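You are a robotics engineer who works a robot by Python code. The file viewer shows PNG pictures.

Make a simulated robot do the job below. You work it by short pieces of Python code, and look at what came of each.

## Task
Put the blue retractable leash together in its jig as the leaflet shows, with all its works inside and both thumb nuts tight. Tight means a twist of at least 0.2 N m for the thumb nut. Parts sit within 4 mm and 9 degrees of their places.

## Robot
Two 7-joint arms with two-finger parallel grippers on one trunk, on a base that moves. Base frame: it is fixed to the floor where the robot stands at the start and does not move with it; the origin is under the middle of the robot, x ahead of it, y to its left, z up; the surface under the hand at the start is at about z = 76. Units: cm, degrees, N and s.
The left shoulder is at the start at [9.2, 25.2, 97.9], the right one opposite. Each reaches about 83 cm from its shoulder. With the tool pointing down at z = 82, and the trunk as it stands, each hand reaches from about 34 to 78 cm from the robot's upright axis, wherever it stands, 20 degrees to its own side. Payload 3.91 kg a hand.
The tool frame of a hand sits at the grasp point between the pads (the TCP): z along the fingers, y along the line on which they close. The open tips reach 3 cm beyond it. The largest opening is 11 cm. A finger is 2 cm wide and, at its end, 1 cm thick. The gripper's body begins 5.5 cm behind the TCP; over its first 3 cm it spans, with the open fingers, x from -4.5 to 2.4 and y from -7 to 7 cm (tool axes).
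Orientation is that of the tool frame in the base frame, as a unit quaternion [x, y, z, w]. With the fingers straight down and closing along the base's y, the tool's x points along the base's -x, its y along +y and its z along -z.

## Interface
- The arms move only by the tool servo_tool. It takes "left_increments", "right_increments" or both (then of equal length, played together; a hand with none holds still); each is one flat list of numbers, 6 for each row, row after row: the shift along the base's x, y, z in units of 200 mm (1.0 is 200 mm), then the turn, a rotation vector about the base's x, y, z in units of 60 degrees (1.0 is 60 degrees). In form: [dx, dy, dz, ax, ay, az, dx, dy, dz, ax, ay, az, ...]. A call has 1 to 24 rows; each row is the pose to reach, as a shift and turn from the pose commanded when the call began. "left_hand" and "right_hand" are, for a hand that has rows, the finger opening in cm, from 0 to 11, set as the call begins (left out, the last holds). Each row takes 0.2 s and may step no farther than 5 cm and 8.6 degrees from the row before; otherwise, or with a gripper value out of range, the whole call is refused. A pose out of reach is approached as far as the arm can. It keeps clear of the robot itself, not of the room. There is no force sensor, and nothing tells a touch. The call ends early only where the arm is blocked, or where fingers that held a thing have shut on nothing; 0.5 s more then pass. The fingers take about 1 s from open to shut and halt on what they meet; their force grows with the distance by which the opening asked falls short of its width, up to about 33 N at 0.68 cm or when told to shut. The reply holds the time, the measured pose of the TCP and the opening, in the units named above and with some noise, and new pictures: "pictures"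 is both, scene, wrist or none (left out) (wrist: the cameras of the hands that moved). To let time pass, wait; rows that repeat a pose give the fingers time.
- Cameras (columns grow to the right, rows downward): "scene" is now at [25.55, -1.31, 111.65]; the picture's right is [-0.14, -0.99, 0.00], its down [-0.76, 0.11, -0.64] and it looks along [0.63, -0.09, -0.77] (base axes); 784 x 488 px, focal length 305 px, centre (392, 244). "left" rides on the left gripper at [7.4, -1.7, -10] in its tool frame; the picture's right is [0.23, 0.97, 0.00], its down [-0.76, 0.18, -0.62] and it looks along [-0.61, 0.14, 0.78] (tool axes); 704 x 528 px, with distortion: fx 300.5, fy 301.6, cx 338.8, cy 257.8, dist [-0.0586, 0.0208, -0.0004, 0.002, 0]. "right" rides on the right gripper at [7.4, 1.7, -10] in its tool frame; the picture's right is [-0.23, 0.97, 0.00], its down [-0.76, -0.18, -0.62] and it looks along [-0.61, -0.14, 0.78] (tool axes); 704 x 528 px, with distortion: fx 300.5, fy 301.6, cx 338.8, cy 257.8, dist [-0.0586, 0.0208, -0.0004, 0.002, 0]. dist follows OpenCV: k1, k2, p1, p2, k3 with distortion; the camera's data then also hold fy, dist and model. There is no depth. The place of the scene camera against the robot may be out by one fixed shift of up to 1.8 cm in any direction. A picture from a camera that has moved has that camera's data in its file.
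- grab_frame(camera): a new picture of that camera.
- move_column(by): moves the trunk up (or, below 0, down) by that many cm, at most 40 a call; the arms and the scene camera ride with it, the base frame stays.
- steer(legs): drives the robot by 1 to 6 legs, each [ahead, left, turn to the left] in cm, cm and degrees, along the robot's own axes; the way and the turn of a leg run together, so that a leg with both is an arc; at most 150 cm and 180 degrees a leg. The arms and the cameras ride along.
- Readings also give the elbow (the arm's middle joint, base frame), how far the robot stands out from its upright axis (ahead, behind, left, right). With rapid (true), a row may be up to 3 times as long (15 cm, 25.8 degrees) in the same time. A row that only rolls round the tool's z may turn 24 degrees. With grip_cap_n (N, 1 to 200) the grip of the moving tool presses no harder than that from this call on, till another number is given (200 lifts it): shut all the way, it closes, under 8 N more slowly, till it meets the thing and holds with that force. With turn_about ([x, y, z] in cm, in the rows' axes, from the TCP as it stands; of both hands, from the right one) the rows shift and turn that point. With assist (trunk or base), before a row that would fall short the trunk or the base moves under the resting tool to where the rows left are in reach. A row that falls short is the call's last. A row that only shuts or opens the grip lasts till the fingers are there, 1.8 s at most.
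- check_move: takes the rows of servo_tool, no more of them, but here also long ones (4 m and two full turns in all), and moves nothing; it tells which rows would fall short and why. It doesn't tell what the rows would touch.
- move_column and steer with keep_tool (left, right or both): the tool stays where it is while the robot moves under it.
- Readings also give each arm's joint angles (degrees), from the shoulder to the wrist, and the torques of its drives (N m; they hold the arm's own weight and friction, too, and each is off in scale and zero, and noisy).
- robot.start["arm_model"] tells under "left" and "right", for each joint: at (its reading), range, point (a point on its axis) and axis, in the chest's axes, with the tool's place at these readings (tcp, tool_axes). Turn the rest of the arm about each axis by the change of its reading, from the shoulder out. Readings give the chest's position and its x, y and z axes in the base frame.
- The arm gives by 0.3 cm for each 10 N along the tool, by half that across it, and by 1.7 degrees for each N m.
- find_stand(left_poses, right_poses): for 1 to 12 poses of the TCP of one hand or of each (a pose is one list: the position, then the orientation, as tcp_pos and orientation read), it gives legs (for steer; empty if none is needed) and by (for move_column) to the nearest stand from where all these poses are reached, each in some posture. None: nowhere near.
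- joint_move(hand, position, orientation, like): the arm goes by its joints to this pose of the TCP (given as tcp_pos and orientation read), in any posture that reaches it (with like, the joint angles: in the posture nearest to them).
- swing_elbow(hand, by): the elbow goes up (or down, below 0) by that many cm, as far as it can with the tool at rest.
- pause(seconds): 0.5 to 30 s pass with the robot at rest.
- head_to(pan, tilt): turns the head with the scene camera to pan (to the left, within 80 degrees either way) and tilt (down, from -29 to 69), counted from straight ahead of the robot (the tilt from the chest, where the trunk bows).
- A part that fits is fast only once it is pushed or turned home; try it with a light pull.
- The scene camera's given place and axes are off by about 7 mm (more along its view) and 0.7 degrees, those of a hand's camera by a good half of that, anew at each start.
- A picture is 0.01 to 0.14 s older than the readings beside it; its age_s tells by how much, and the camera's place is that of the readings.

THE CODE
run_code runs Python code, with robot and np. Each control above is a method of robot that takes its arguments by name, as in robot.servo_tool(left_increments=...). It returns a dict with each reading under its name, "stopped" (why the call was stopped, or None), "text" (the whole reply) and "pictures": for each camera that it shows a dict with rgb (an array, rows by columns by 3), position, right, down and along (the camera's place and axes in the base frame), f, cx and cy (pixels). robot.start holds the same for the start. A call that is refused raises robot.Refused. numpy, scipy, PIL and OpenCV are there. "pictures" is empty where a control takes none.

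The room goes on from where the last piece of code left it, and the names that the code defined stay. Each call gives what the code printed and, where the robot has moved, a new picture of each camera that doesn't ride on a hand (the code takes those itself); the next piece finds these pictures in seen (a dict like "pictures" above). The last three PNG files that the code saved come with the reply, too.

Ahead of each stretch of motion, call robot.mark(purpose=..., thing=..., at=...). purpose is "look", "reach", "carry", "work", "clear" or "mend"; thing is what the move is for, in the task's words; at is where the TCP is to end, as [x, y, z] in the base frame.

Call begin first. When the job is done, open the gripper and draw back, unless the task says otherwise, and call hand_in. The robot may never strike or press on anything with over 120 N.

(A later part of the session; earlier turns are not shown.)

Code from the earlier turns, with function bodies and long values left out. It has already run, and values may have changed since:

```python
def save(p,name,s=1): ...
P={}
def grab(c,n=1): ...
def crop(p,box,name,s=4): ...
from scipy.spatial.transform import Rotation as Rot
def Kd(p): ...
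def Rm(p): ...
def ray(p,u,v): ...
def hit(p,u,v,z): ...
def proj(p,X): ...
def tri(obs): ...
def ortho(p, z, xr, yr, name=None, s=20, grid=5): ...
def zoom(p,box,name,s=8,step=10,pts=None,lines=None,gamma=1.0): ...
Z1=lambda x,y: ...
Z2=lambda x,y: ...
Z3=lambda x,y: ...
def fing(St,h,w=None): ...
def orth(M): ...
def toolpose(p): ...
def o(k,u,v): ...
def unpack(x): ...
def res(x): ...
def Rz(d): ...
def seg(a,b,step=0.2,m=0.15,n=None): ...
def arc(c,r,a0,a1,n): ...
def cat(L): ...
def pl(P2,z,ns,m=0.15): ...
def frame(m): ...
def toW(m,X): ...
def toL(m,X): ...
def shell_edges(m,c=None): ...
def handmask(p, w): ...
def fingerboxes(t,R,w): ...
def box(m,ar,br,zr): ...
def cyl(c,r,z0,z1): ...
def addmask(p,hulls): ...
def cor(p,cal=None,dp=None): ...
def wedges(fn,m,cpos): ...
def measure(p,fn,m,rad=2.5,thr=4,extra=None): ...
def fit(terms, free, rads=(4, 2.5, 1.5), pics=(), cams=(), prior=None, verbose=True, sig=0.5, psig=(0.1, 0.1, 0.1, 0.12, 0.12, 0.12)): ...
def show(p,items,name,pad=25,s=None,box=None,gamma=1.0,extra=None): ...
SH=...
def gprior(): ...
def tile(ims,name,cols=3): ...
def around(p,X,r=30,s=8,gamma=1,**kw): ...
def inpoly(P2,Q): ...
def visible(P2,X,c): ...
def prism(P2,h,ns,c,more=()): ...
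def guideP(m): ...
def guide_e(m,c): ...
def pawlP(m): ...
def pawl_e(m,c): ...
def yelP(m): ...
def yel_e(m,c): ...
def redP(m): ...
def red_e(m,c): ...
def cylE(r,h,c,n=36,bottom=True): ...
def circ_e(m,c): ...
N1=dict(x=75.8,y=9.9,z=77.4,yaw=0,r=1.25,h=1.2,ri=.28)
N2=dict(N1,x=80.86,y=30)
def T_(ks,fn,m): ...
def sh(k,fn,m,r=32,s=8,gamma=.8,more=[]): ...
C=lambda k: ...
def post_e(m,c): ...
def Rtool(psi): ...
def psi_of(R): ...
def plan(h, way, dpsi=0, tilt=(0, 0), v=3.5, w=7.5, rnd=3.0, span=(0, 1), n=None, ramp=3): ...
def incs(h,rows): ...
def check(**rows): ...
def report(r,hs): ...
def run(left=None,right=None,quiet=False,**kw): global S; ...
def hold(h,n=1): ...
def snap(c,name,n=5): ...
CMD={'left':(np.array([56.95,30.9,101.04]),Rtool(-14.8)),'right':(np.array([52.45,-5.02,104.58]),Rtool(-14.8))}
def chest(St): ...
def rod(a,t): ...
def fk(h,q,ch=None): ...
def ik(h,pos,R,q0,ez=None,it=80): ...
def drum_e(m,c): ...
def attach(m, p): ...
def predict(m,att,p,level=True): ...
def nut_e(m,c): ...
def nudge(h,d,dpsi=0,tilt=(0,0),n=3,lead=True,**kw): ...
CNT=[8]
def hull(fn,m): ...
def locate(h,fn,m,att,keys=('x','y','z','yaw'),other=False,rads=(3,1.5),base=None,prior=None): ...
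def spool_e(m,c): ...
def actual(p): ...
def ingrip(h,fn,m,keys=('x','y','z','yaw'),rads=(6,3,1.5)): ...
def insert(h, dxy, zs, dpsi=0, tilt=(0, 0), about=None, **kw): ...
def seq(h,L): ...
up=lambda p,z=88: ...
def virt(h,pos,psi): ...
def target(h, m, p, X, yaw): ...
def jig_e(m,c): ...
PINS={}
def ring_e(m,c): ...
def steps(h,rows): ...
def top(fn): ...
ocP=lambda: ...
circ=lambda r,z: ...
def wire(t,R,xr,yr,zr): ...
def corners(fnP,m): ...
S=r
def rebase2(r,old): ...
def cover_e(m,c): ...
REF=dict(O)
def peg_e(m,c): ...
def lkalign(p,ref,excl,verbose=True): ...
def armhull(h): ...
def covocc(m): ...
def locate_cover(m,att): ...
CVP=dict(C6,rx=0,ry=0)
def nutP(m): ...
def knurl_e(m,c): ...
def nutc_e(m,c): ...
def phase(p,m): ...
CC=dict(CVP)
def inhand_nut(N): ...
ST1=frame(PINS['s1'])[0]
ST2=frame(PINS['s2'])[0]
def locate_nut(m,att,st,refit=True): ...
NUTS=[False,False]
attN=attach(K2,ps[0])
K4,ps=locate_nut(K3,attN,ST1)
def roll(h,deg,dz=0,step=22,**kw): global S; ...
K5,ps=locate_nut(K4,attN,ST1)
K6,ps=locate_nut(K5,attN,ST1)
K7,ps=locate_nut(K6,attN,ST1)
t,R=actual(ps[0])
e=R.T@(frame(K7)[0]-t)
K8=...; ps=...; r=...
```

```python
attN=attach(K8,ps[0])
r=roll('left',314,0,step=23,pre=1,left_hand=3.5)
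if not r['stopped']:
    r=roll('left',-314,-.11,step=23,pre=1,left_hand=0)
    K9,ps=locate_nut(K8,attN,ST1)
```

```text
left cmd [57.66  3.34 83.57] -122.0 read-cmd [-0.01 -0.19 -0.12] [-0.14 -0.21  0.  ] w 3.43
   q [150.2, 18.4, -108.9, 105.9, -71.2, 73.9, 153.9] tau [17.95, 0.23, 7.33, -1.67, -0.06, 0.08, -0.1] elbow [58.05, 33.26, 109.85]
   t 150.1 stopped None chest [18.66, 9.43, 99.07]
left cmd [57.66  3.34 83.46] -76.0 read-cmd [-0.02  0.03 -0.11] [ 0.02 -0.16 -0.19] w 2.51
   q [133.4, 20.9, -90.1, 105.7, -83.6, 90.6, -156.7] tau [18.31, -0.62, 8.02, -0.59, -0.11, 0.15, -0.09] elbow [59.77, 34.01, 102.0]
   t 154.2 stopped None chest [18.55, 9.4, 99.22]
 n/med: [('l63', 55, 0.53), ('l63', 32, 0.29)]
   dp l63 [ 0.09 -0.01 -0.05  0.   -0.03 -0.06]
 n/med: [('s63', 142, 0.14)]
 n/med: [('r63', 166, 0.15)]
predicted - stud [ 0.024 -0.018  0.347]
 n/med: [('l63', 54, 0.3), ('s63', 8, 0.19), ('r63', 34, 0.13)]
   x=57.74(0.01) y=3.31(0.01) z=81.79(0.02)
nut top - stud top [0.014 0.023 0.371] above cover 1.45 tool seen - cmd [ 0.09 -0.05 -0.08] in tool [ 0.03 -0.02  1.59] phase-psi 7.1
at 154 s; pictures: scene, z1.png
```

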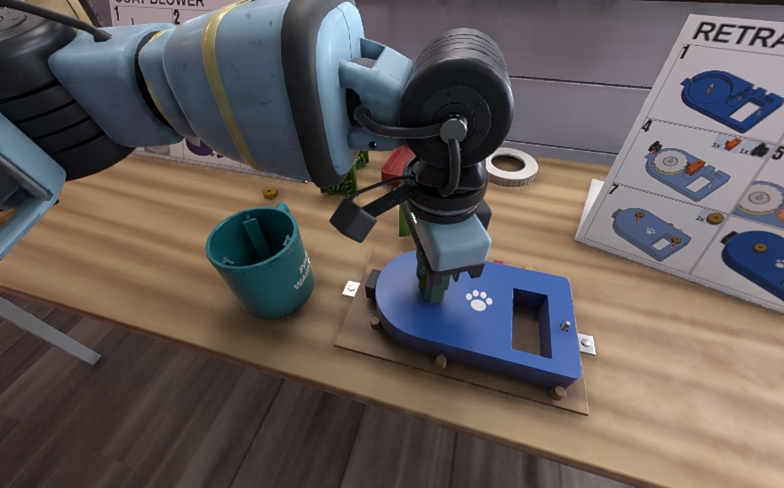

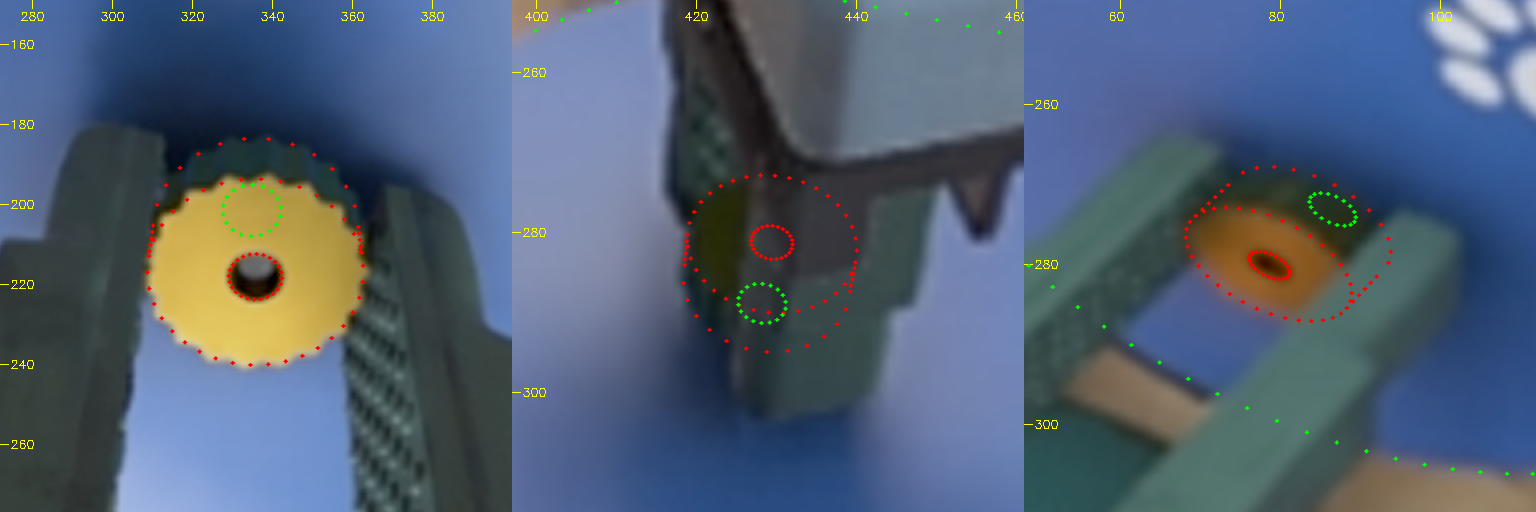

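```python
tau=lambda r:r['left_joint torques'][6]
r=roll('left',314,.06,step=23,pre=1,left_hand=3.5)
if not r['stopped']:
    r=roll('left',-180,-.05,step=23,pre=1,left_hand=0)
    if tau(r)>-.17 and not r['stopped']: r=roll('left',-134,-.04,step=23)
    K10,ps=locate_nut(K9,attN,ST1)
```

```text
left cmd [57.66  3.34 83.52] -122.0 read-cmd [-0.02  0.02 -0.12] [ 0.12 -0.46  0.06] w 3.5
   q [150.1, 18.4, -108.7, 105.9, -71.4, 74.2, 154.1] tau [17.44, 0.01, 7.14, -1.85, -0.15, 0.09, -0.08] elbow [57.71, 33.37, 109.96]
   t 158.1 stopped None chest [18.74, 9.38, 99.18]
left cmd [57.66  3.34 83.47] 58.0 read-cmd [-0.03  0.08 -0.13] [-0.11  0.2  -0.2 ] w 2.41
   q [138.3, 20.8, -95.3, 105.6, -79.8, 86.0, -23.5] tau [18.03, -0.28, 8.18, -0.78, 0.04, -0.04, -0.06] elbow [59.46, 34.0, 104.09]
   t 161.1 stopped None chest [18.75, 9.38, 99.17]
left cmd [57.66  3.34 83.43] -76.0 read-cmd [-0.02  0.04 -0.13] [ 0.18 -0.14 -0.35] w 2.41
   q [132.8, 20.9, -89.5, 105.7, -84.0, 91.2, -156.7] tau [18.14, -0.42, 7.86, -0.29, -0.13, 0.07, -0.11] elbow [60.0, 33.84, 101.67]
   t 163.0 stopped None chest [18.58, 9.32, 99.36]
 n/med: [('l64', 61, 0.5), ('l64', 32, 0.34)]
   dp l64 [ 0.07 -0.04 -0.04  0.03 -0.08  0.01]
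 n/med: [('s64', 143, 0.15)]
 n/med: [('r64', 165, 0.13)]
predicted - stud [ 0.016 -0.017  0.307]
 n/med: [('l64', 51, 0.43), ('s64', 7, 0.37), ('r64', 33, 0.16)]
   x=57.73(0.01) y=3.32(0.01) z=81.72(0.02)
nut top - stud top [0.007 0.035 0.299] above cover 1.38 tool seen - cmd [ 0.08 -0.06 -0.09] in tool [ 0.04 -0.01  1.62] phase-psi 13.7
at 163 s; pictures: scene, z1.png
```

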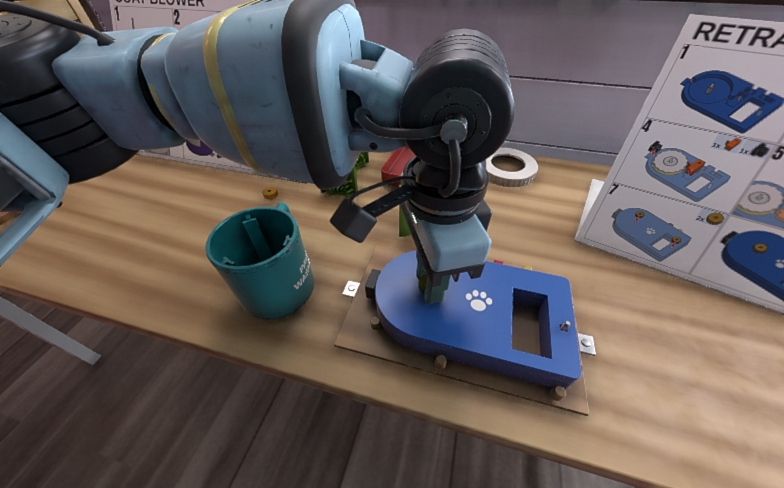

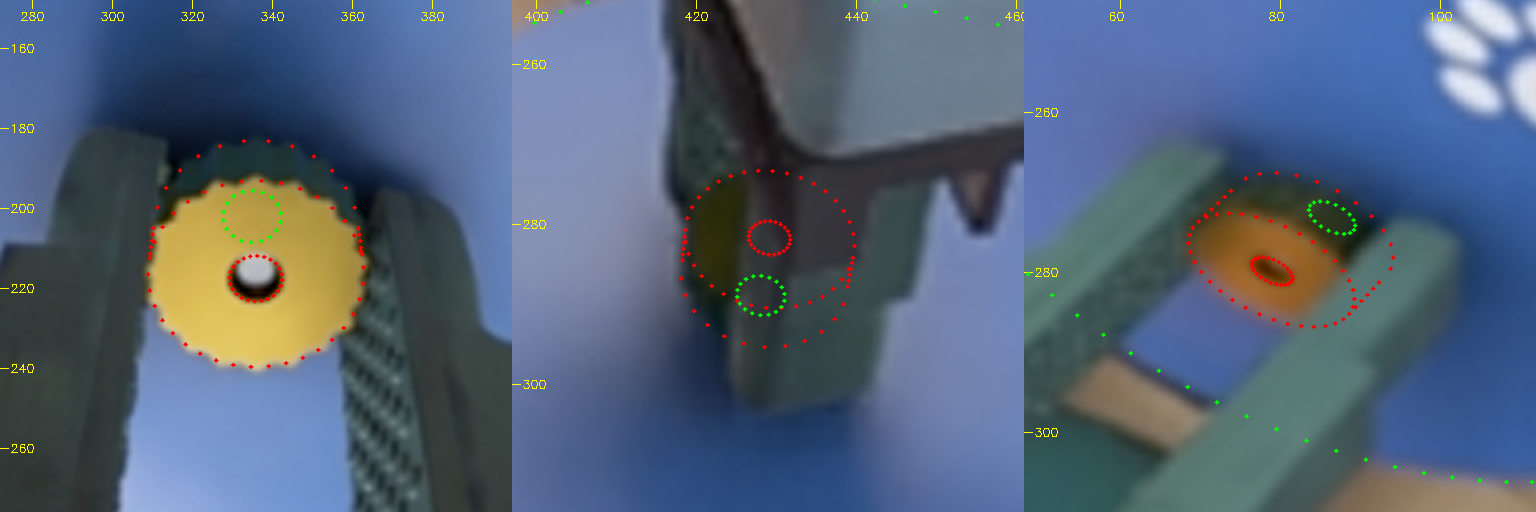

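```python
r=roll('left',314,.03,step=23,pre=1,left_hand=3.5)
left_=314
if not r['stopped']:
    r=roll('left',-134,-.037,step=23,pre=1,left_hand=0);left_-=134
    while tau(r)>-.17 and not r['stopped'] and left_>=60:
        r=roll('left',-60,-.017,step=23);left_-=60
    K11,ps=locate_nut(K10,attN,ST1);print(left_)
```

```text
left cmd [57.66  3.34 83.46] -122.0 read-cmd [-0.05  0.02 -0.14] [-0.14 -0.21  0.06] w 3.53
   q [149.2, 18.6, -107.9, 105.9, -72.2, 74.8, 154.4] tau [18.38, -0.05, 6.87, -1.83, 0.0, -0.01, -0.02] elbow [58.18, 33.11, 109.28]
   t 166.8 stopped None chest [18.66, 9.3, 99.04]
left cmd [57.66  3.34 83.42] 104.0 read-cmd [-0.    0.02 -0.11] [-0.04  0.32 -0.51] w 2.48
   q [140.4, 20.5, -97.9, 105.5, -78.3, 83.8, 21.7] tau [18.15, -1.32, 8.34, -1.4, -0.23, -0.42, -0.06] elbow [59.59, 33.94, 105.32]
   t 169.2 stopped None chest [18.67, 9.33, 99.02]
left cmd [57.66  3.34 83.41] 44.0 read-cmd [-0.1  -0.25  0.01] [ 0.15 -0.06  0.05] w 2.46
   q [137.1, 20.7, -94.1, 105.6, -80.9, 87.2, -37.0] tau [18.16, 0.04, 8.05, -1.1, 0.01, -0.16, -0.12] elbow [59.54, 33.94, 103.28]
   t 170.2 stopped None chest [18.7, 9.32, 99.0]
left cmd [57.66  3.34 83.39] -16.0 read-cmd [-0.1   0.   -0.17] [0.   0.   0.02] w 2.48
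   q [134.2, 20.9, -91.7, 105.7, -82.9, 89.2, -96.7] tau [18.59, -0.34, 7.97, -0.82, -0.49, -0.05, -0.28] elbow [59.79, 33.91, 102.61]
   t 171.3 stopped None chest [18.57, 9.4, 99.42]
 n/med: [('l65', 98, 0.28), ('l65', 43, 0.23)]
   dp l65 [ 0.02  0.06 -0.09 -0.09 -0.06  0.38]
 n/med: [('s65', 137, 0.16)]
 n/med: [('r65', 174, 0.16)]
predicted - stud [-0.069  0.068  0.282]
 n/med: [('l65', 54, 0.41), ('s65', 0, None), ('r65', 0, None)]
   x=57.67(0.07) y=3.34(0.01) z=81.77(0.11)
nut top - stud top [-0.057  0.052  0.343] above cover 1.43 tool seen - cmd [-0.02  0.04 -0.08] in tool [-0.03 -0.03  1.55] phase-psi 7.5
60
at 171 s; pictures: scene, z1.png
```

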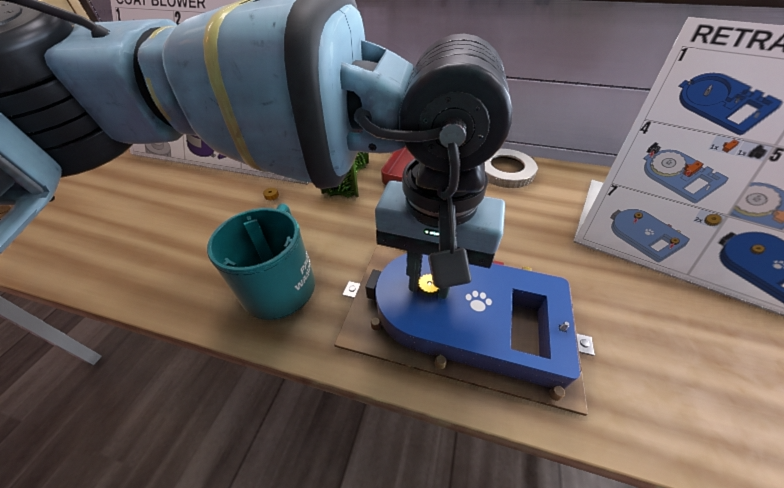

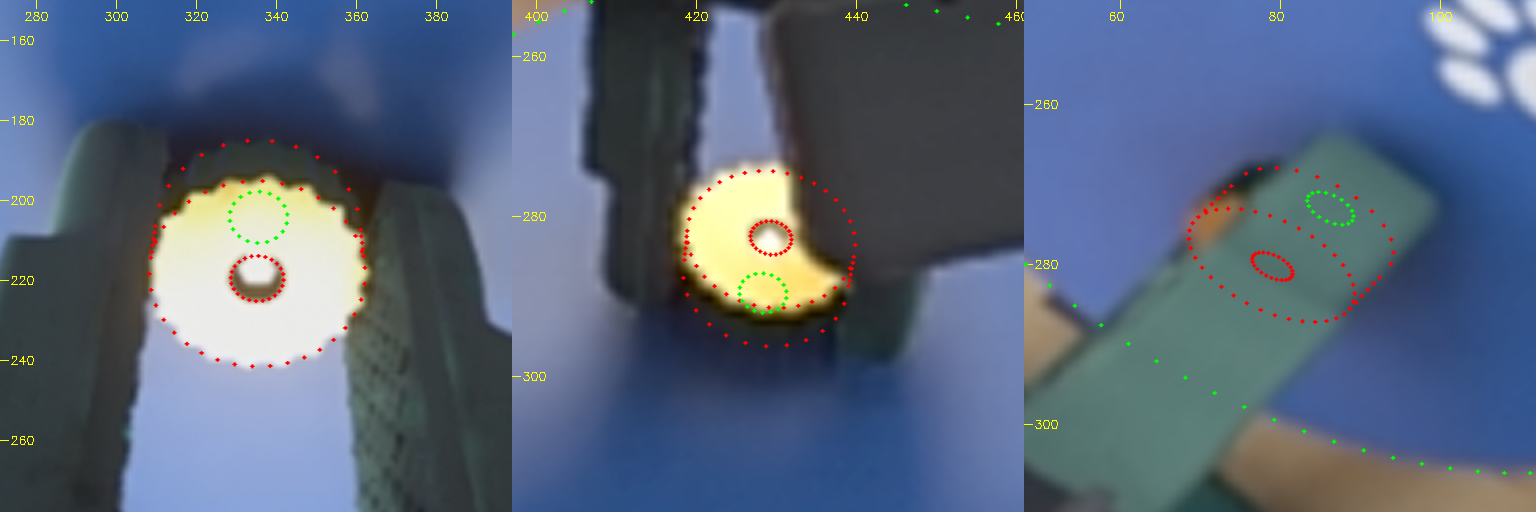

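```python
r=roll('left',-24,0,step=8,grip_cap_n=200,left_hand=0)
K12,ps=locate_nut(K10,attN,ST1)
print([robot.grab_frame(camera='left').get('left_joint torques') for i in range(1)])
```

```text
left cmd [57.66  3.34 83.39] -40.0 read-cmd [ 0.09 -0.14 -0.09] [ 0.32 -0.12 -0.34] w 2.49
   q [132.9, 20.8, -90.3, 105.4, -83.8, 90.5, -121.0] tau [17.27, -1.94, 7.78, -0.31, -0.03, -0.39, -0.13] elbow [59.7, 33.7, 101.61]
   t 172.2 stopped None chest [18.57, 9.42, 99.43]
 n/med: [('l66', 97, 0.48), ('l66', 58, 0.42)]
   dp l66 [ 0.1   0.01 -0.06 -0.05  0.08  0.2 ]
 n/med: [('s66', 138, 0.14)]
 n/med: [('r66', 169, 0.18)]
predicted - stud [ 0.119 -0.008  0.278]
 n/med: [('l66', 54, 0.28), ('s66', 0, None), ('r66', 5, 0.05)]
   x=57.80(0.03) y=3.31(0.02) z=81.71(0.05)
nut top - stud top [0.074 0.025 0.289] above cover 1.37 tool seen - cmd [ 0.18 -0.04 -0.08] in tool [ 0.04 -0.02  1.6 ] phase-psi 6.5
[None]
at 172 s; pictures: scene, z1.png
```

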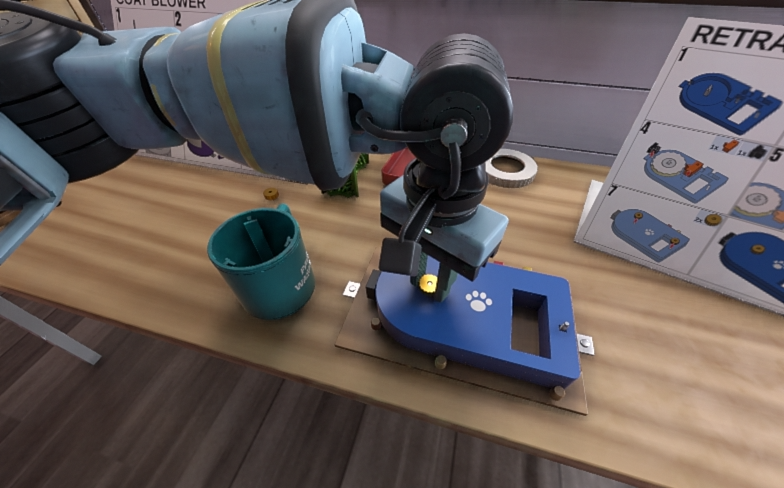

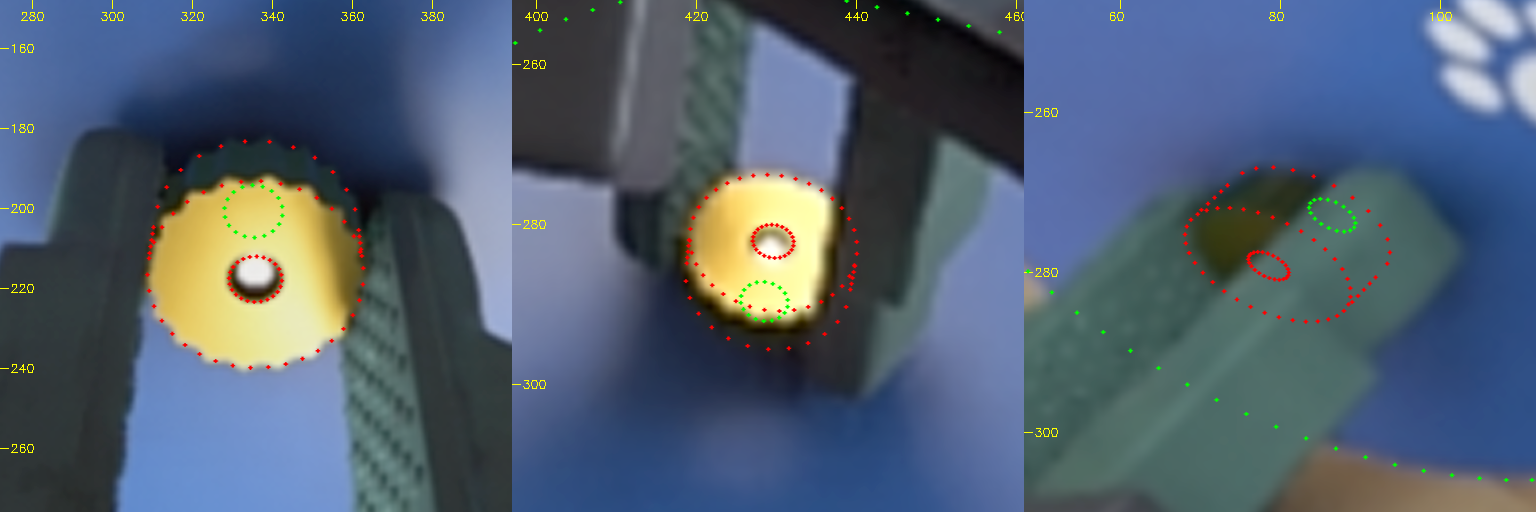

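```python
ph0=phase(ps[0],K12)
r=roll('left',-4,0,step=1)
K13,ps=locate_nut(K10,attN,ST1);print('knurl phase in the room',ph0,phase(ps[0],K13))
for k,M in[('l64',K10),('l65',K11),('l66',K12)]: print(k,phase(P[k],M))
```

```text
left cmd [57.66  3.34 83.39] -44.0 read-cmd [ 0.05 -0.12 -0.09] [ 0.06 -0.15 -0.05] w 2.44
   q [132.8, 20.9, -90.1, 105.7, -84.0, 90.5, -124.5] tau [17.93, -0.21, 7.95, 0.04, -0.04, -0.02, -0.11] elbow [59.76, 33.89, 101.75]
   t 173.3 stopped None chest [18.58, 9.39, 99.42]
 n/med: [('l67', 103, 0.51), ('l67', 57, 0.35)]
   dp l67 [ 0.13  0.12 -0.1  -0.08  0.14  0.16]
 n/med: [('s67', 136, 0.15)]
 n/med: [('r67', 168, 0.15)]
predicted - stud [0.098 0.011 0.268]
 n/med: [('l67', 51, 0.45), ('s67', 3, 0.82), ('r67', 4, 0.07)]
   x=57.78(0.03) y=3.33(0.02) z=81.72(0.06)
nut top - stud top [0.059 0.048 0.3  ] above cover 1.38 tool seen - cmd [ 0.16 -0.02 -0.09] in tool [ 0.04 -0.02  1.58] phase-psi 10.6
knurl phase in the room (18, 6.3) (18, 6.7)
l64 (18, -2.8)
l65 (18, -8.2)
l66 (18, 6.3)
at 173 s; pictures: scene, z1.png
```

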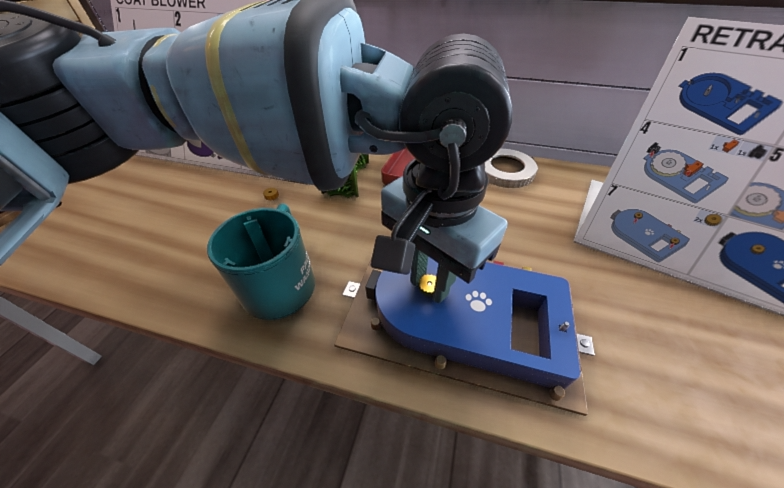

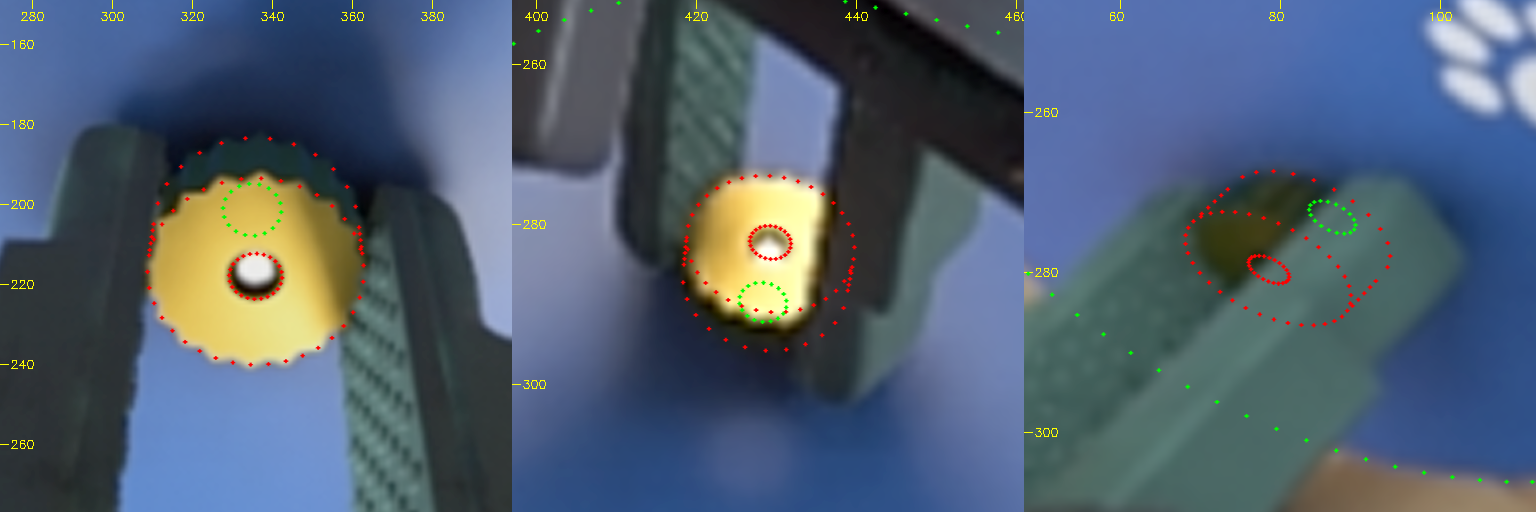

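```python
r=roll('left',-36,0,step=18)
K14,ps=locate_nut(K10,attN,ST1);print('knurl phase in the room',phase(ps[0],K14))
```

```text
left cmd [57.66  3.34 83.39] -80.0 read-cmd [ 0.08 -0.09 -0.13] [-0.07 -0.09  0.14] w 2.44
   q [132.6, 21.0, -89.5, 105.8, -84.2, 91.0, -160.3] tau [17.99, -0.47, 7.87, -0.19, 0.05, 0.0, -0.26] elbow [59.74, 34.04, 101.29]
   t 174.0 stopped None chest [18.6, 9.37, 99.4]
 n/med: [('l68', 48, 0.4), ('l68', 28, 0.3)]
   dp l68 [-0.06  0.01 -0.07  0.06 -0.03 -0.04]
 n/med: [('s68', 149, 0.14)]
 n/med: [('r68', 166, 0.15)]
predicted - stud [0.044 0.023 0.2  ]
 n/med: [('l68', 52, 0.16), ('s68', 0, None), ('r68', 40, 0.19)]
   x=57.76(0.01) y=3.32(0.01) z=81.66(0.02)
nut top - stud top [0.04  0.034 0.241] above cover 1.32 tool seen - cmd [ 0.11 -0.01 -0.16] in tool [ 0.   -0.02  1.57] phase-psi 4.6
knurl phase in the room (18, 4.6)
at 174 s; pictures: scene, z1.png
```

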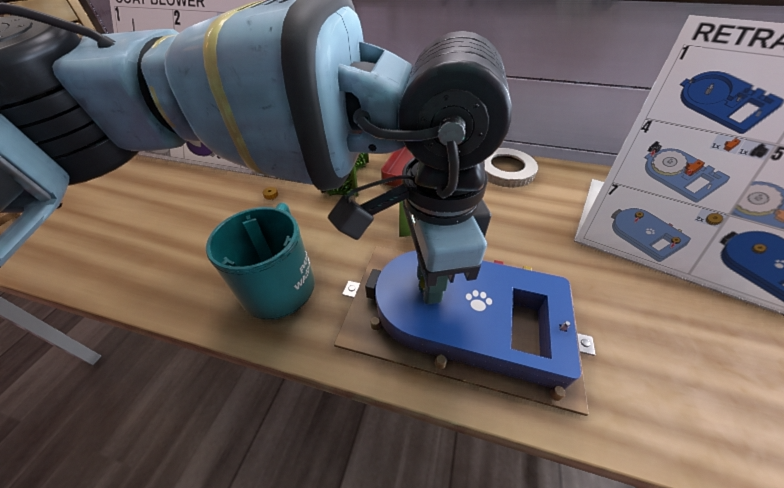

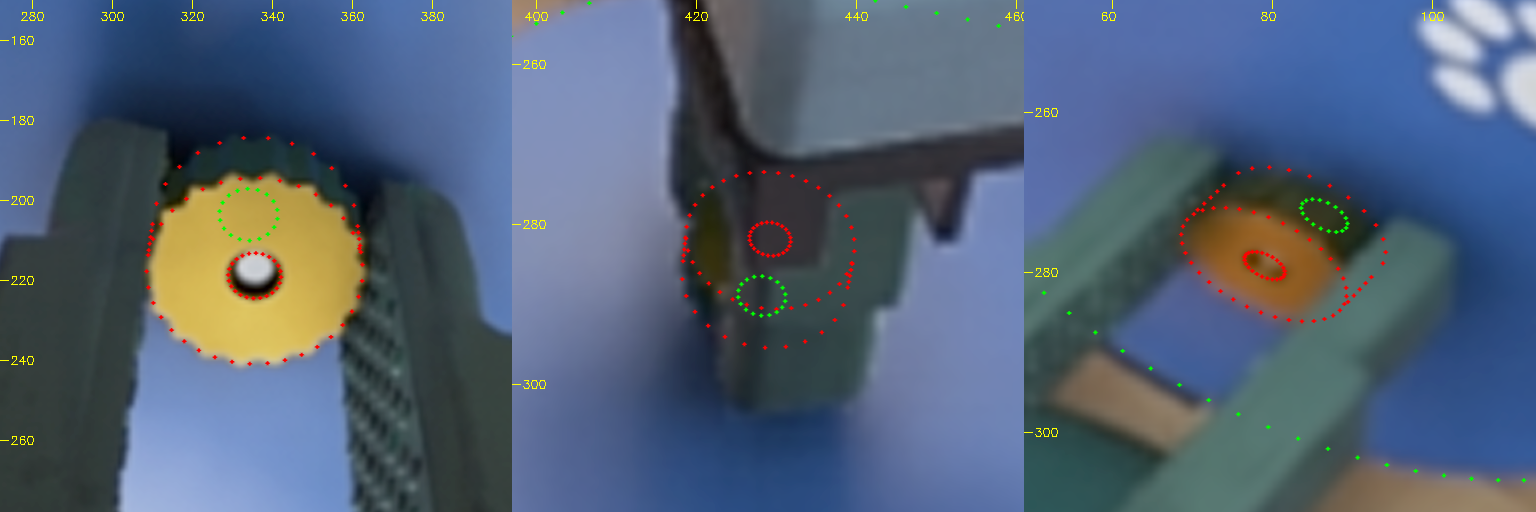

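```python
NUTS[0]=True;NA=dict(K14)
c=CMD['left'][0];g=[N2['x']-.03,N2['y']+.06]
Lr=hold('left')+plan('left',[[c[0],c[1],91.8],[*g,91.8],[*g,84]],dpsi=145,rnd=[4,4],span=(.04,.93),w=8.4,v=3.5,ramp=2);print(len(Lr),steps('left',Lr))
rc=robot.check_move(left_increments=incs('left',Lr));print(rc['text'])
if 'every row' in rc['text']:
    robot.mark(purpose="reach",thing="thumb nut",at=[N2['x'],N2['y'],79.3])
    r=run(left=Lr,left_hand=4.3)
    for c_,n in[('left','l69'),('scene','s69'),('right','r69')]: snap(c_,n,6)
    CNT[0]=70;p=P['l69'];N2.update(hk=1.0,r=N1['r'],ri=N1['ri'])
    fit([(p,nutc_e,N2)],[],rads=(5,3,2),pics=[p],sig=1)
    t,R=actual(p);dN=frame(N2)[0]-t;print('tool-cmd',t-CMD['left'][0],'nut-tool',dN)
    for k in['s69','r69']: lkalign(P[k],REF[P[k]['cam']],covocc(dict(CVP,h=3.3))+ocP())
    CC2=dict(CC);oc=[cyl(ST1,1.35,80.3,81.7)];fit([(P[k],cover_e,CC2,oc) for k in['s69','r69']],[(CC2,['x','y','z','yaw','rx','ry'])],rads=(2.5,1.5));print(toL(SH,toW(CC2,[[0,0,0],[15.2,-1,0]])))
    m=dict(PINS['s2']);fit(T_(['s69','r69'],circ_e,m),[(m,'xyz')],rads=(2.5,1.5));print(frame(m)[0]-ST2)
    show(p,[(nutc_e,N2)],'z1',box=(0,0,704,380),s=2)
    tile([sh(k,circ_e,m,20,10,more=[(cover_e,CC2)]) for k in['s69','r69','s53','r53']],'z2',4)
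```

```text
23 (np.float64(3.16), np.float64(8.15))
every row is in reach
left cmd [80.82 30.17 84.  ] 65.0 read-cmd [ 0.09 -0.14 -0.18] [-0.06  0.1  -0.32] w 4.35
   q [136.7, 46.7, -97.6, 74.6, -83.3, 91.4, -72.9] tau [20.58, -2.34, 7.54, -0.18, -0.05, 0.03, -0.07] elbow [56.36, 48.52, 101.55]
   t 179.4 stopped None chest [18.68, 9.31, 99.12]
 n/med: [('l69', 79, 0.3)]
   dp l69 [-0.01  0.04 -0.02  0.01  0.01  0.  ]
tool-cmd [ 0.03940237 -0.06243652 -0.12878847] nut-tool [-0.00940237  0.00243652 -6.29167031]
 lk s69 77 0.09 flow [-0.38 -0.26] [ 0.04  0.08 -0.03 -0.09  0.04  0.13]
 lk r69 21 0.05 flow [-0.24  0.3 ] [ 0.08  0.04  0.16  0.07 -0.08  0.05]
 n/med: [('s69', 197, 0.12), ('r69', 196, 0.14)]
   x=57.73(0.01) y=3.34(0.01) z=80.31(0.01) yaw=-105.49(0.05) rx=0.05(0.05) ry=0.10(0.08)
[[-0.06973844 -0.00802713  1.49990539]
 [15.12302875 -1.11247486  1.49540794]]
 n/med: [('s69', 60, 0.06), ('r69', 53, 0.37)]
   x=52.67(0.01) y=-11.04(0.01) z=81.50(0.01)
[-0.12233778  0.10054386  0.0706024 ]
at 179 s; pictures: scene, z1.png, z2.png
```

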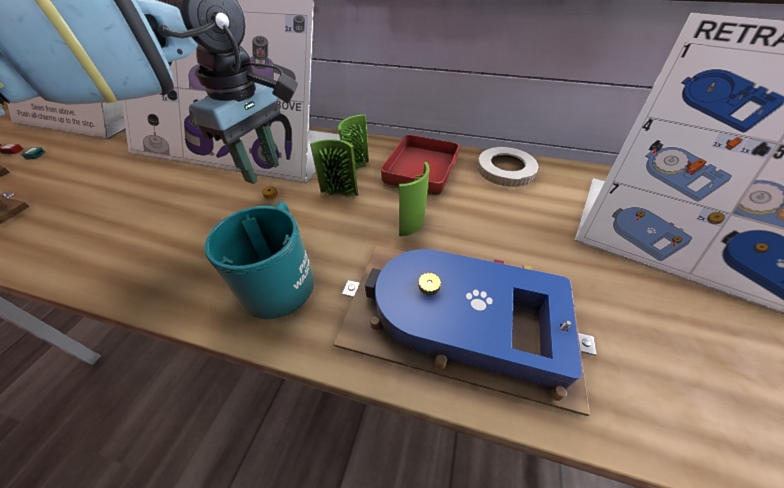

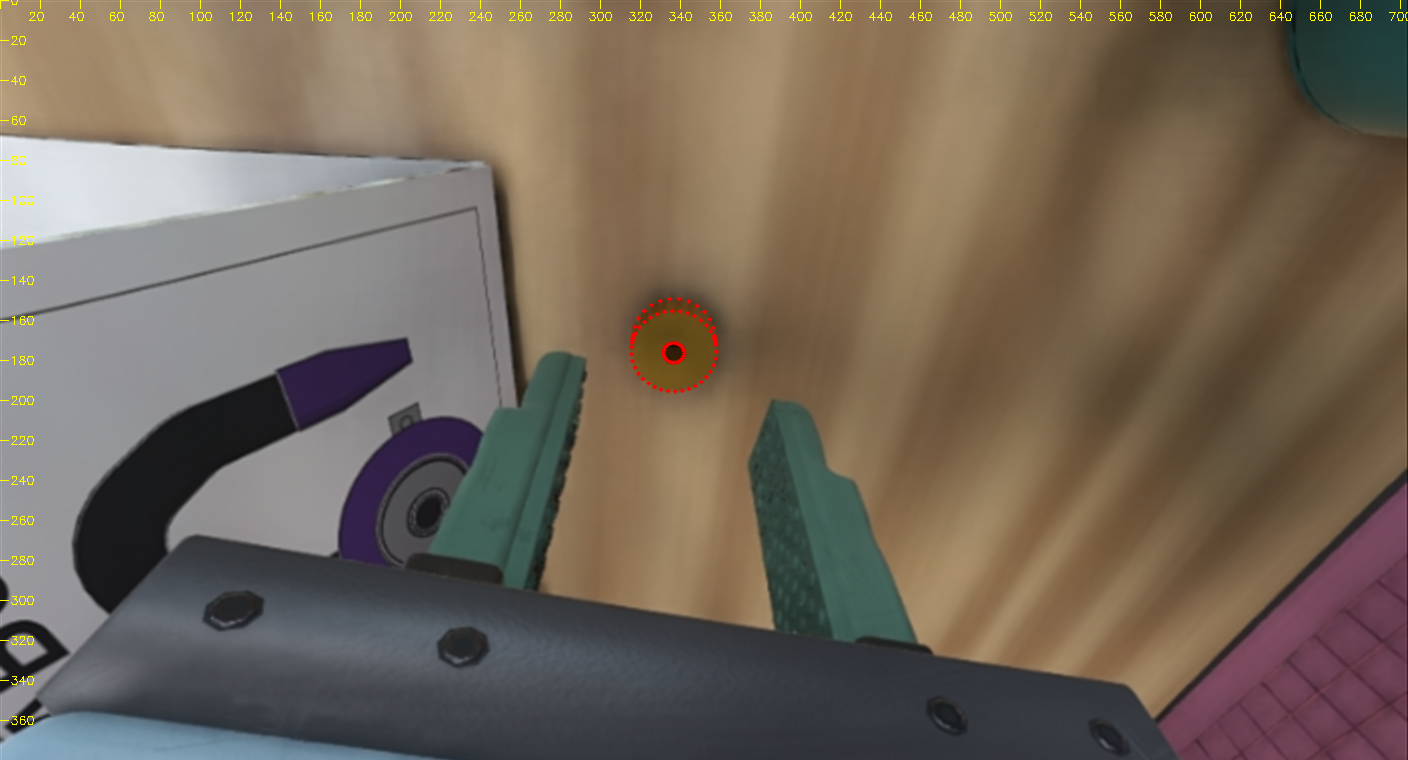

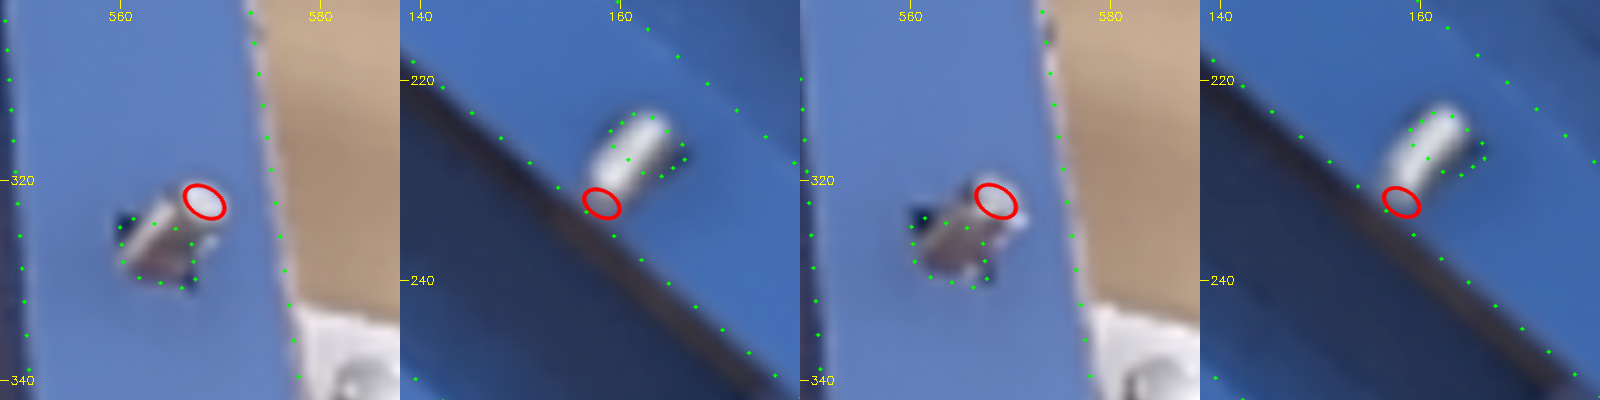

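```python
CC=dict(CC2);m=dict(m,z=81.43);fit(T_(['s69'],circ_e,m),[(m,'xy')],rads=(2,1.5));ST2n=frame(m)[0];print(ST2n-ST2);ST2=ST2n;ST1=ST1+[.03,.03,0]
P['s53']['dp_old']=P['s53']['dp'];
r=nudge('left',[-.01,0,-4.56],n=5)
K0,attN,p,e=inhand_nut(N2)
if abs(e[0])<.12 and abs(e[1])<.25 and not r['stopped']:
    r=run(left=hold('left'),left_hand=0,grip_cap_n=200)
    K1,attN,p,e=inhand_nut(K0)
    if 2.3<r['left_grip_width']<2.6:
        gt=np.array([ST2[0]-.1,ST2[1]+.08,84.9]);c=CMD['left'][0]
        Lr=plan('left',[[c[0],c[1],92.3],[gt[0],gt[1],92.3],gt],dpsi=173,rnd=[4,5],span=(.02,.98),w=8.4,v=4,ramp=2,n=24);print(len(Lr),steps('left',Lr))
        print([(p.round(1).tolist(),round(psi_of(R))) for p,R in Lr[:8]])
        rc=robot.check_move(left_increments=incs('left',Lr));print(rc['text'])
```

```text
n/med: [('s69', 60, 0.05)]
   x=52.71(0.01) y=-11.08(0.01)
[-0.08714756  0.0582722   0.00314649]
left cmd [80.81 30.17 79.44] 65.0 read-cmd [-0.14 -0.12 -0.12] [-0.16  0.04 -0.32] w 4.35
   q [132.3, 47.3, -98.2, 75.6, -85.3, 86.8, -72.5] tau [19.97, -1.05, 7.44, 0.15, -0.13, -0.05, -0.01] elbow [56.37, 48.56, 99.82]
   t 180.7 stopped None chest [18.68, 9.31, 99.12]
 n/med: [('l70', 81, 0.35)]
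   x=80.87(0.02) y=30.01(0.06) z=77.80(0.11)
in tool [ 0.141 -0.094  1.572] phase (18, 8.4)
at 181 s; pictures: scene
```

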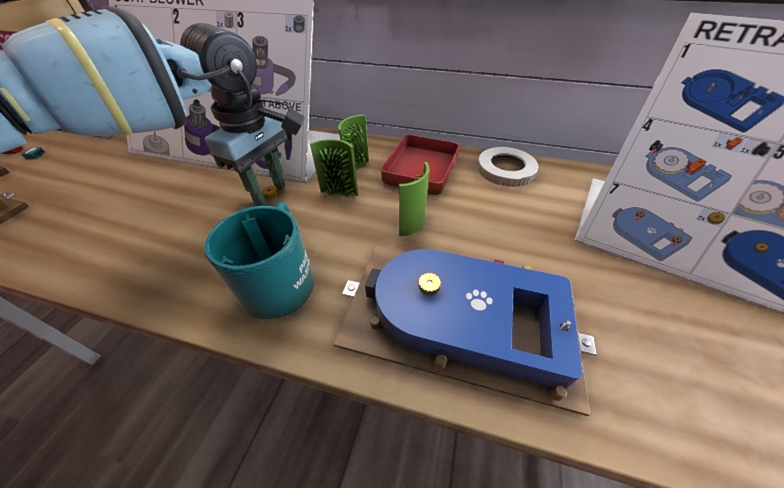

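```python
r=run(left=hold('left'),left_hand=0,grip_cap_n=200)
n=CNT[0];CNT[0]+=1;p=snap('left','l%d'%n);t,R=actual(p);K1=dict(K0,z=t[2]-1.71)
fit([(p,nutc_e,K1)],[(K1,'xy')],rads=(6,3,2.5),sig=1.2);attN=attach(K1,p);e=R.T@(frame(K1)[0]-t);print(e)
gt=np.array([ST2[0]-.1,ST2[1]+.08,84.9])-Rtool(238).apply([e[0],e[1],0]);c=CMD['left'][0]
Lr=plan('left',[[c[0],c[1],92.3],[gt[0],gt[1],92.3],gt],dpsi=173,rnd=[4,5],span=(.02,.98),w=8.4,v=4,ramp=2,n=24);print(len(Lr),steps('left',Lr))
print([(p.round(1).tolist(),round(psi_of(R))) for p,R in Lr[:8]])
rc=robot.check_move(left_increments=incs('left',Lr));print(rc['text'])
```

```text
left cmd [80.81 30.17 79.44] 65.0 read-cmd [-0.14 -0.11 -0.12] [-0.16  0.04 -0.32] w 2.49
   q [132.3, 47.3, -98.2, 75.7, -85.3, 86.8, -72.5] tau [20.0, -1.42, 7.51, -0.04, -0.06, 0.05, -0.03] elbow [56.37, 48.56, 99.82]
   t 181.5 stopped None chest [18.68, 9.31, 99.12]
 n/med: [('l71', 54, 0.33)]
   x=80.84(0.02) y=30.12(0.01)
[ 0.05389039 -0.02263034  1.71006239]
24 (np.float64(3.8), np.float64(8.5))
[([80.8, 30.2, 80.8], 65), ([80.8, 30.2, 83.5], 69), ([80.8, 30.2, 87.3], 76), ([80.5, 29.7, 90.7], 84), ([79.0, 27.5, 92.3], 92), ([77.3, 25.0, 92.3], 101), ([75.7, 22.7, 92.3], 109), ([74.2, 20.5, 92.3], 118)]
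every row is in reach
at 182 s; pictures: scene
```

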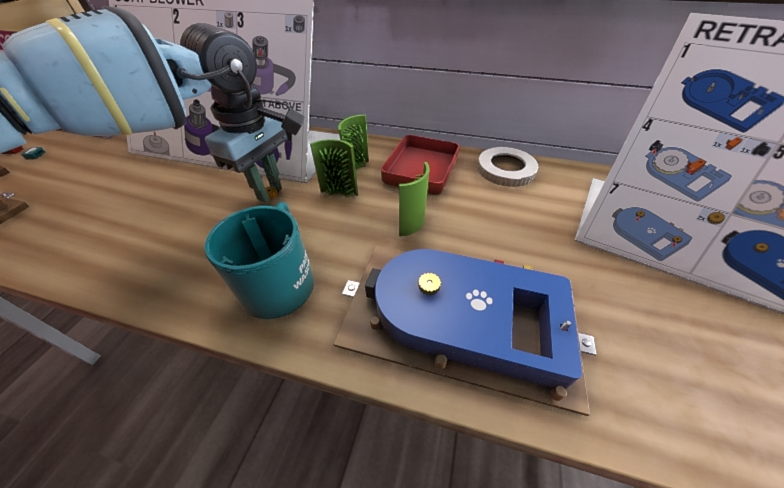

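```python
robot.mark(purpose="carry",thing="thumb nut",at=[ST2[0],ST2[1],83.7])
r=run(left=Lr)
K2,ps=locate_nut(K1,attN,ST2)
```

```text
left cmd [ 52.6  -11.06  84.9 ] -122.0 read-cmd [-0.04 -0.17 -0.06] [-0.2  -0.11 -0.1 ] w 2.49
   q [152.0, -7.2, -107.7, 83.4, -61.9, 73.8, 155.3] tau [17.86, 3.84, 6.6, -2.67, -0.12, 0.05, -0.09] elbow [53.67, 19.11, 111.01]
   t 186.7 stopped None chest [18.69, 9.3, 99.07]
 n/med: [('l72', 96, 0.22), ('l72', 0, None)]
   dp l72 [ 0.02  0.06 -0.08  0.02 -0.08  0.19]
 n/med: [('s72', 160, 0.08)]
 n/med: [('r72', 69, 0.2)]
predicted - stud [0.057 0.009 1.623]
 n/med: [('l72', 55, 0.36), ('s72', 0, None), ('r72', 42, 0.1)]
   x=52.75(0.01) y=-11.12(0.01) z=82.95(0.02)
nut top - stud top [ 0.046 -0.039  1.525] above cover 2.64 tool seen - cmd [ 0.15 -0.07 -0.14] in tool [ 0.01 -0.01  1.81] phase-psi 3.7
at 187 s; pictures: scene, z1.png
```

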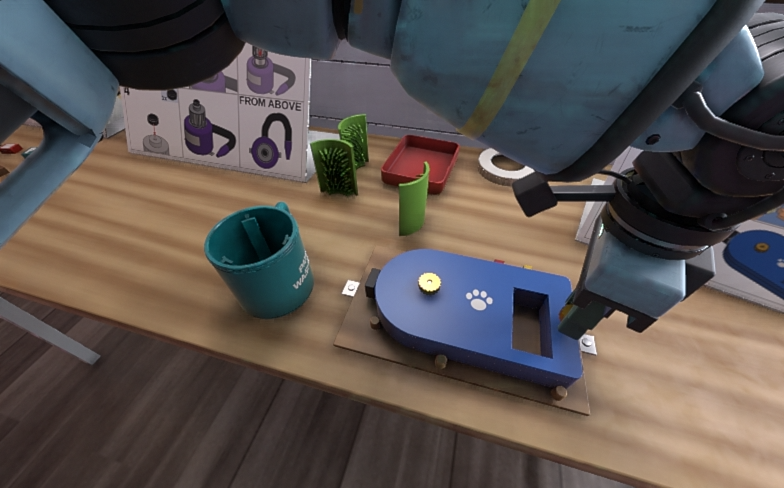

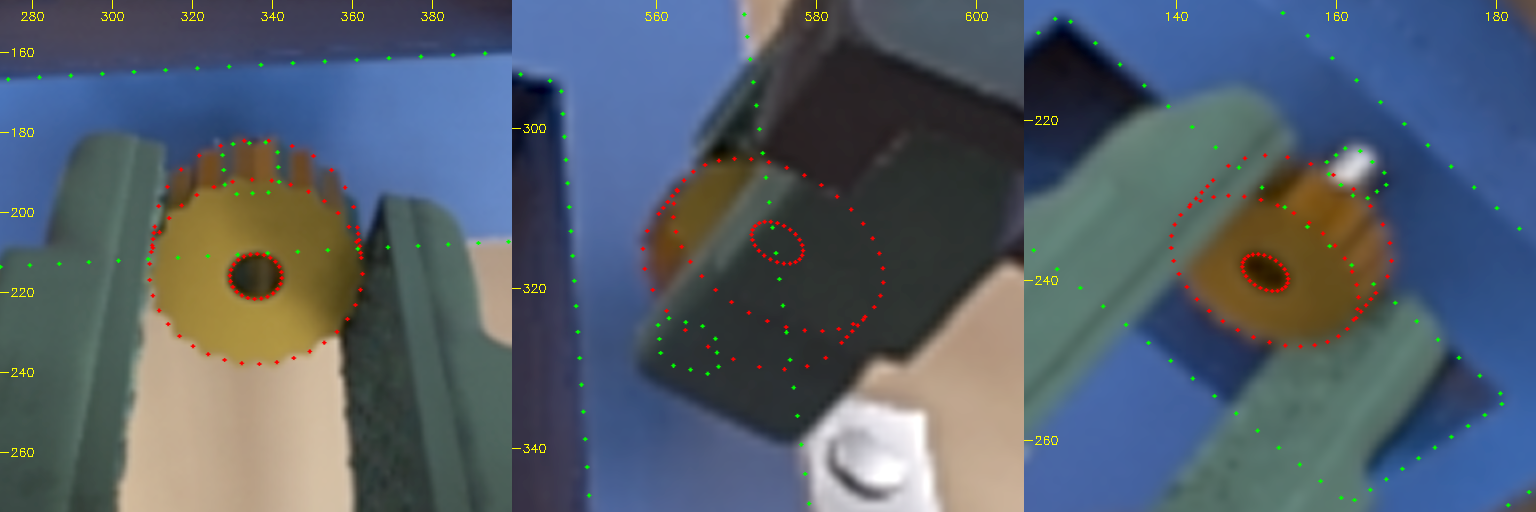

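```python
import inspect
print(CMD['left'][0], psi_of(CMD['left'][1]))
attN=attach(K2,ps[0])
K2b,ps=locate_nut(K2,attN,ST2)
```

```text
[ 52.59726005 -11.06077919  84.9       ] -122.00394228747416
 n/med: [('l73', 96, 0.22), ('l73', 0, None)]
   dp l73 [ 0.02  0.06 -0.08  0.02 -0.08  0.19]
 n/med: [('s73', 162, 0.08)]
 n/med: [('r73', 69, 0.2)]
predicted - stud [ 0.046 -0.039  1.525]
 n/med: [('l73', 55, 0.36), ('s73', 0, None), ('r73', 42, 0.11)]
   x=52.75(0.01) y=-11.12(0.01) z=82.96(0.02)
nut top - stud top [ 0.047 -0.039  1.525] above cover 2.64 tool seen - cmd [ 0.15 -0.07 -0.14] in tool [ 0.01 -0.01  1.81] phase-psi 3.7
at 187 s; pictures: z1.png
```

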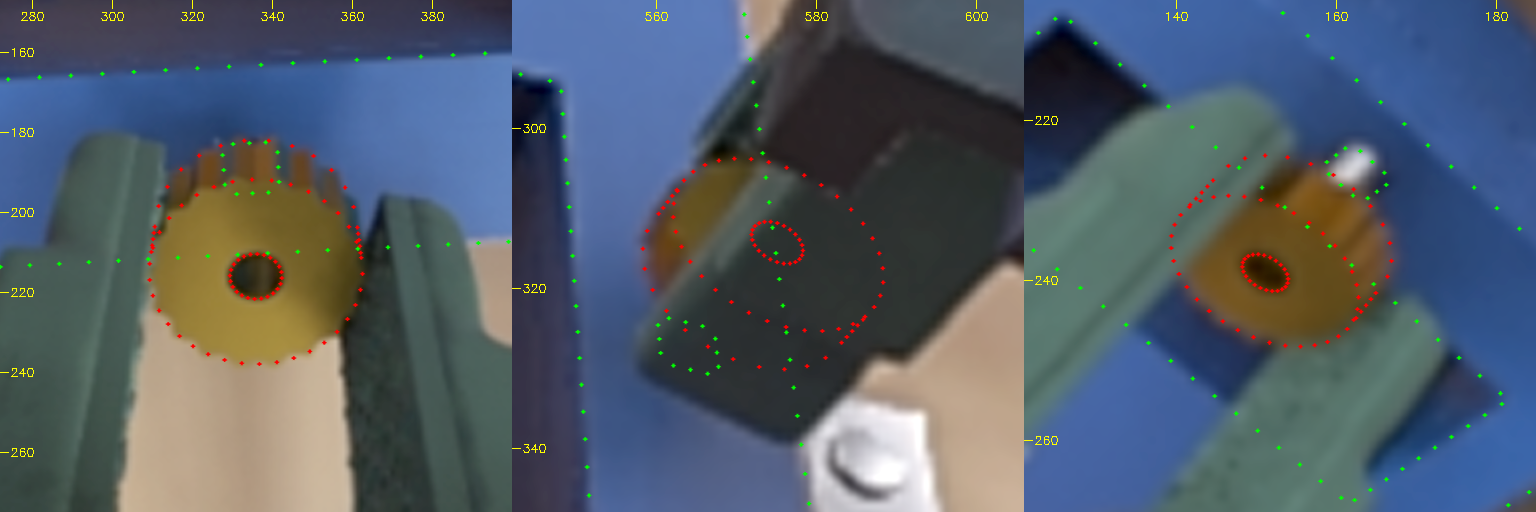

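```python
robot.mark(purpose="carry",thing="thumb nut",at=[52.56,-11.03,83.87])
r=insert('left',[-.04,.035],[.1,.3,.6,.9,1.03])
K3,ps=locate_nut(K2,attN,ST2)
```

```text
left cmd [ 52.56 -11.03  83.87] -122.0 read-cmd [ 0.08 -0.14 -0.04] [-0.14 -0.21 -0.25] w 2.49
   q [151.2, -7.4, -108.4, 83.7, -62.6, 72.9, 155.5] tau [17.41, 3.23, 5.91, -1.8, 0.06, -0.03, -0.01] elbow [53.99, 18.85, 110.44]
   t 187.9 stopped None chest [18.68, 9.31, 99.07]
 n/med: [('l74', 95, 0.23), ('l74', 0, None)]
   dp l74 [ 0.1   0.13 -0.16  0.04 -0.15 -0.04]
 n/med: [('s74', 158, 0.08)]
 n/med: [('r74', 56, 0.18)]
predicted - stud [-0.013  0.022  0.588]
 n/med: [('l74', 55, 0.35), ('s74', 0, None), ('r74', 38, 0.18)]
   x=52.69(0.01) y=-11.07(0.01) z=81.99(0.02)
nut top - stud top [-0.02   0.009  0.56 ] above cover 1.68 tool seen - cmd [ 0.13 -0.04 -0.04] in tool [-0.01 -0.01  1.84] phase-psi 3.6
at 188 s; pictures: scene, z1.png
```

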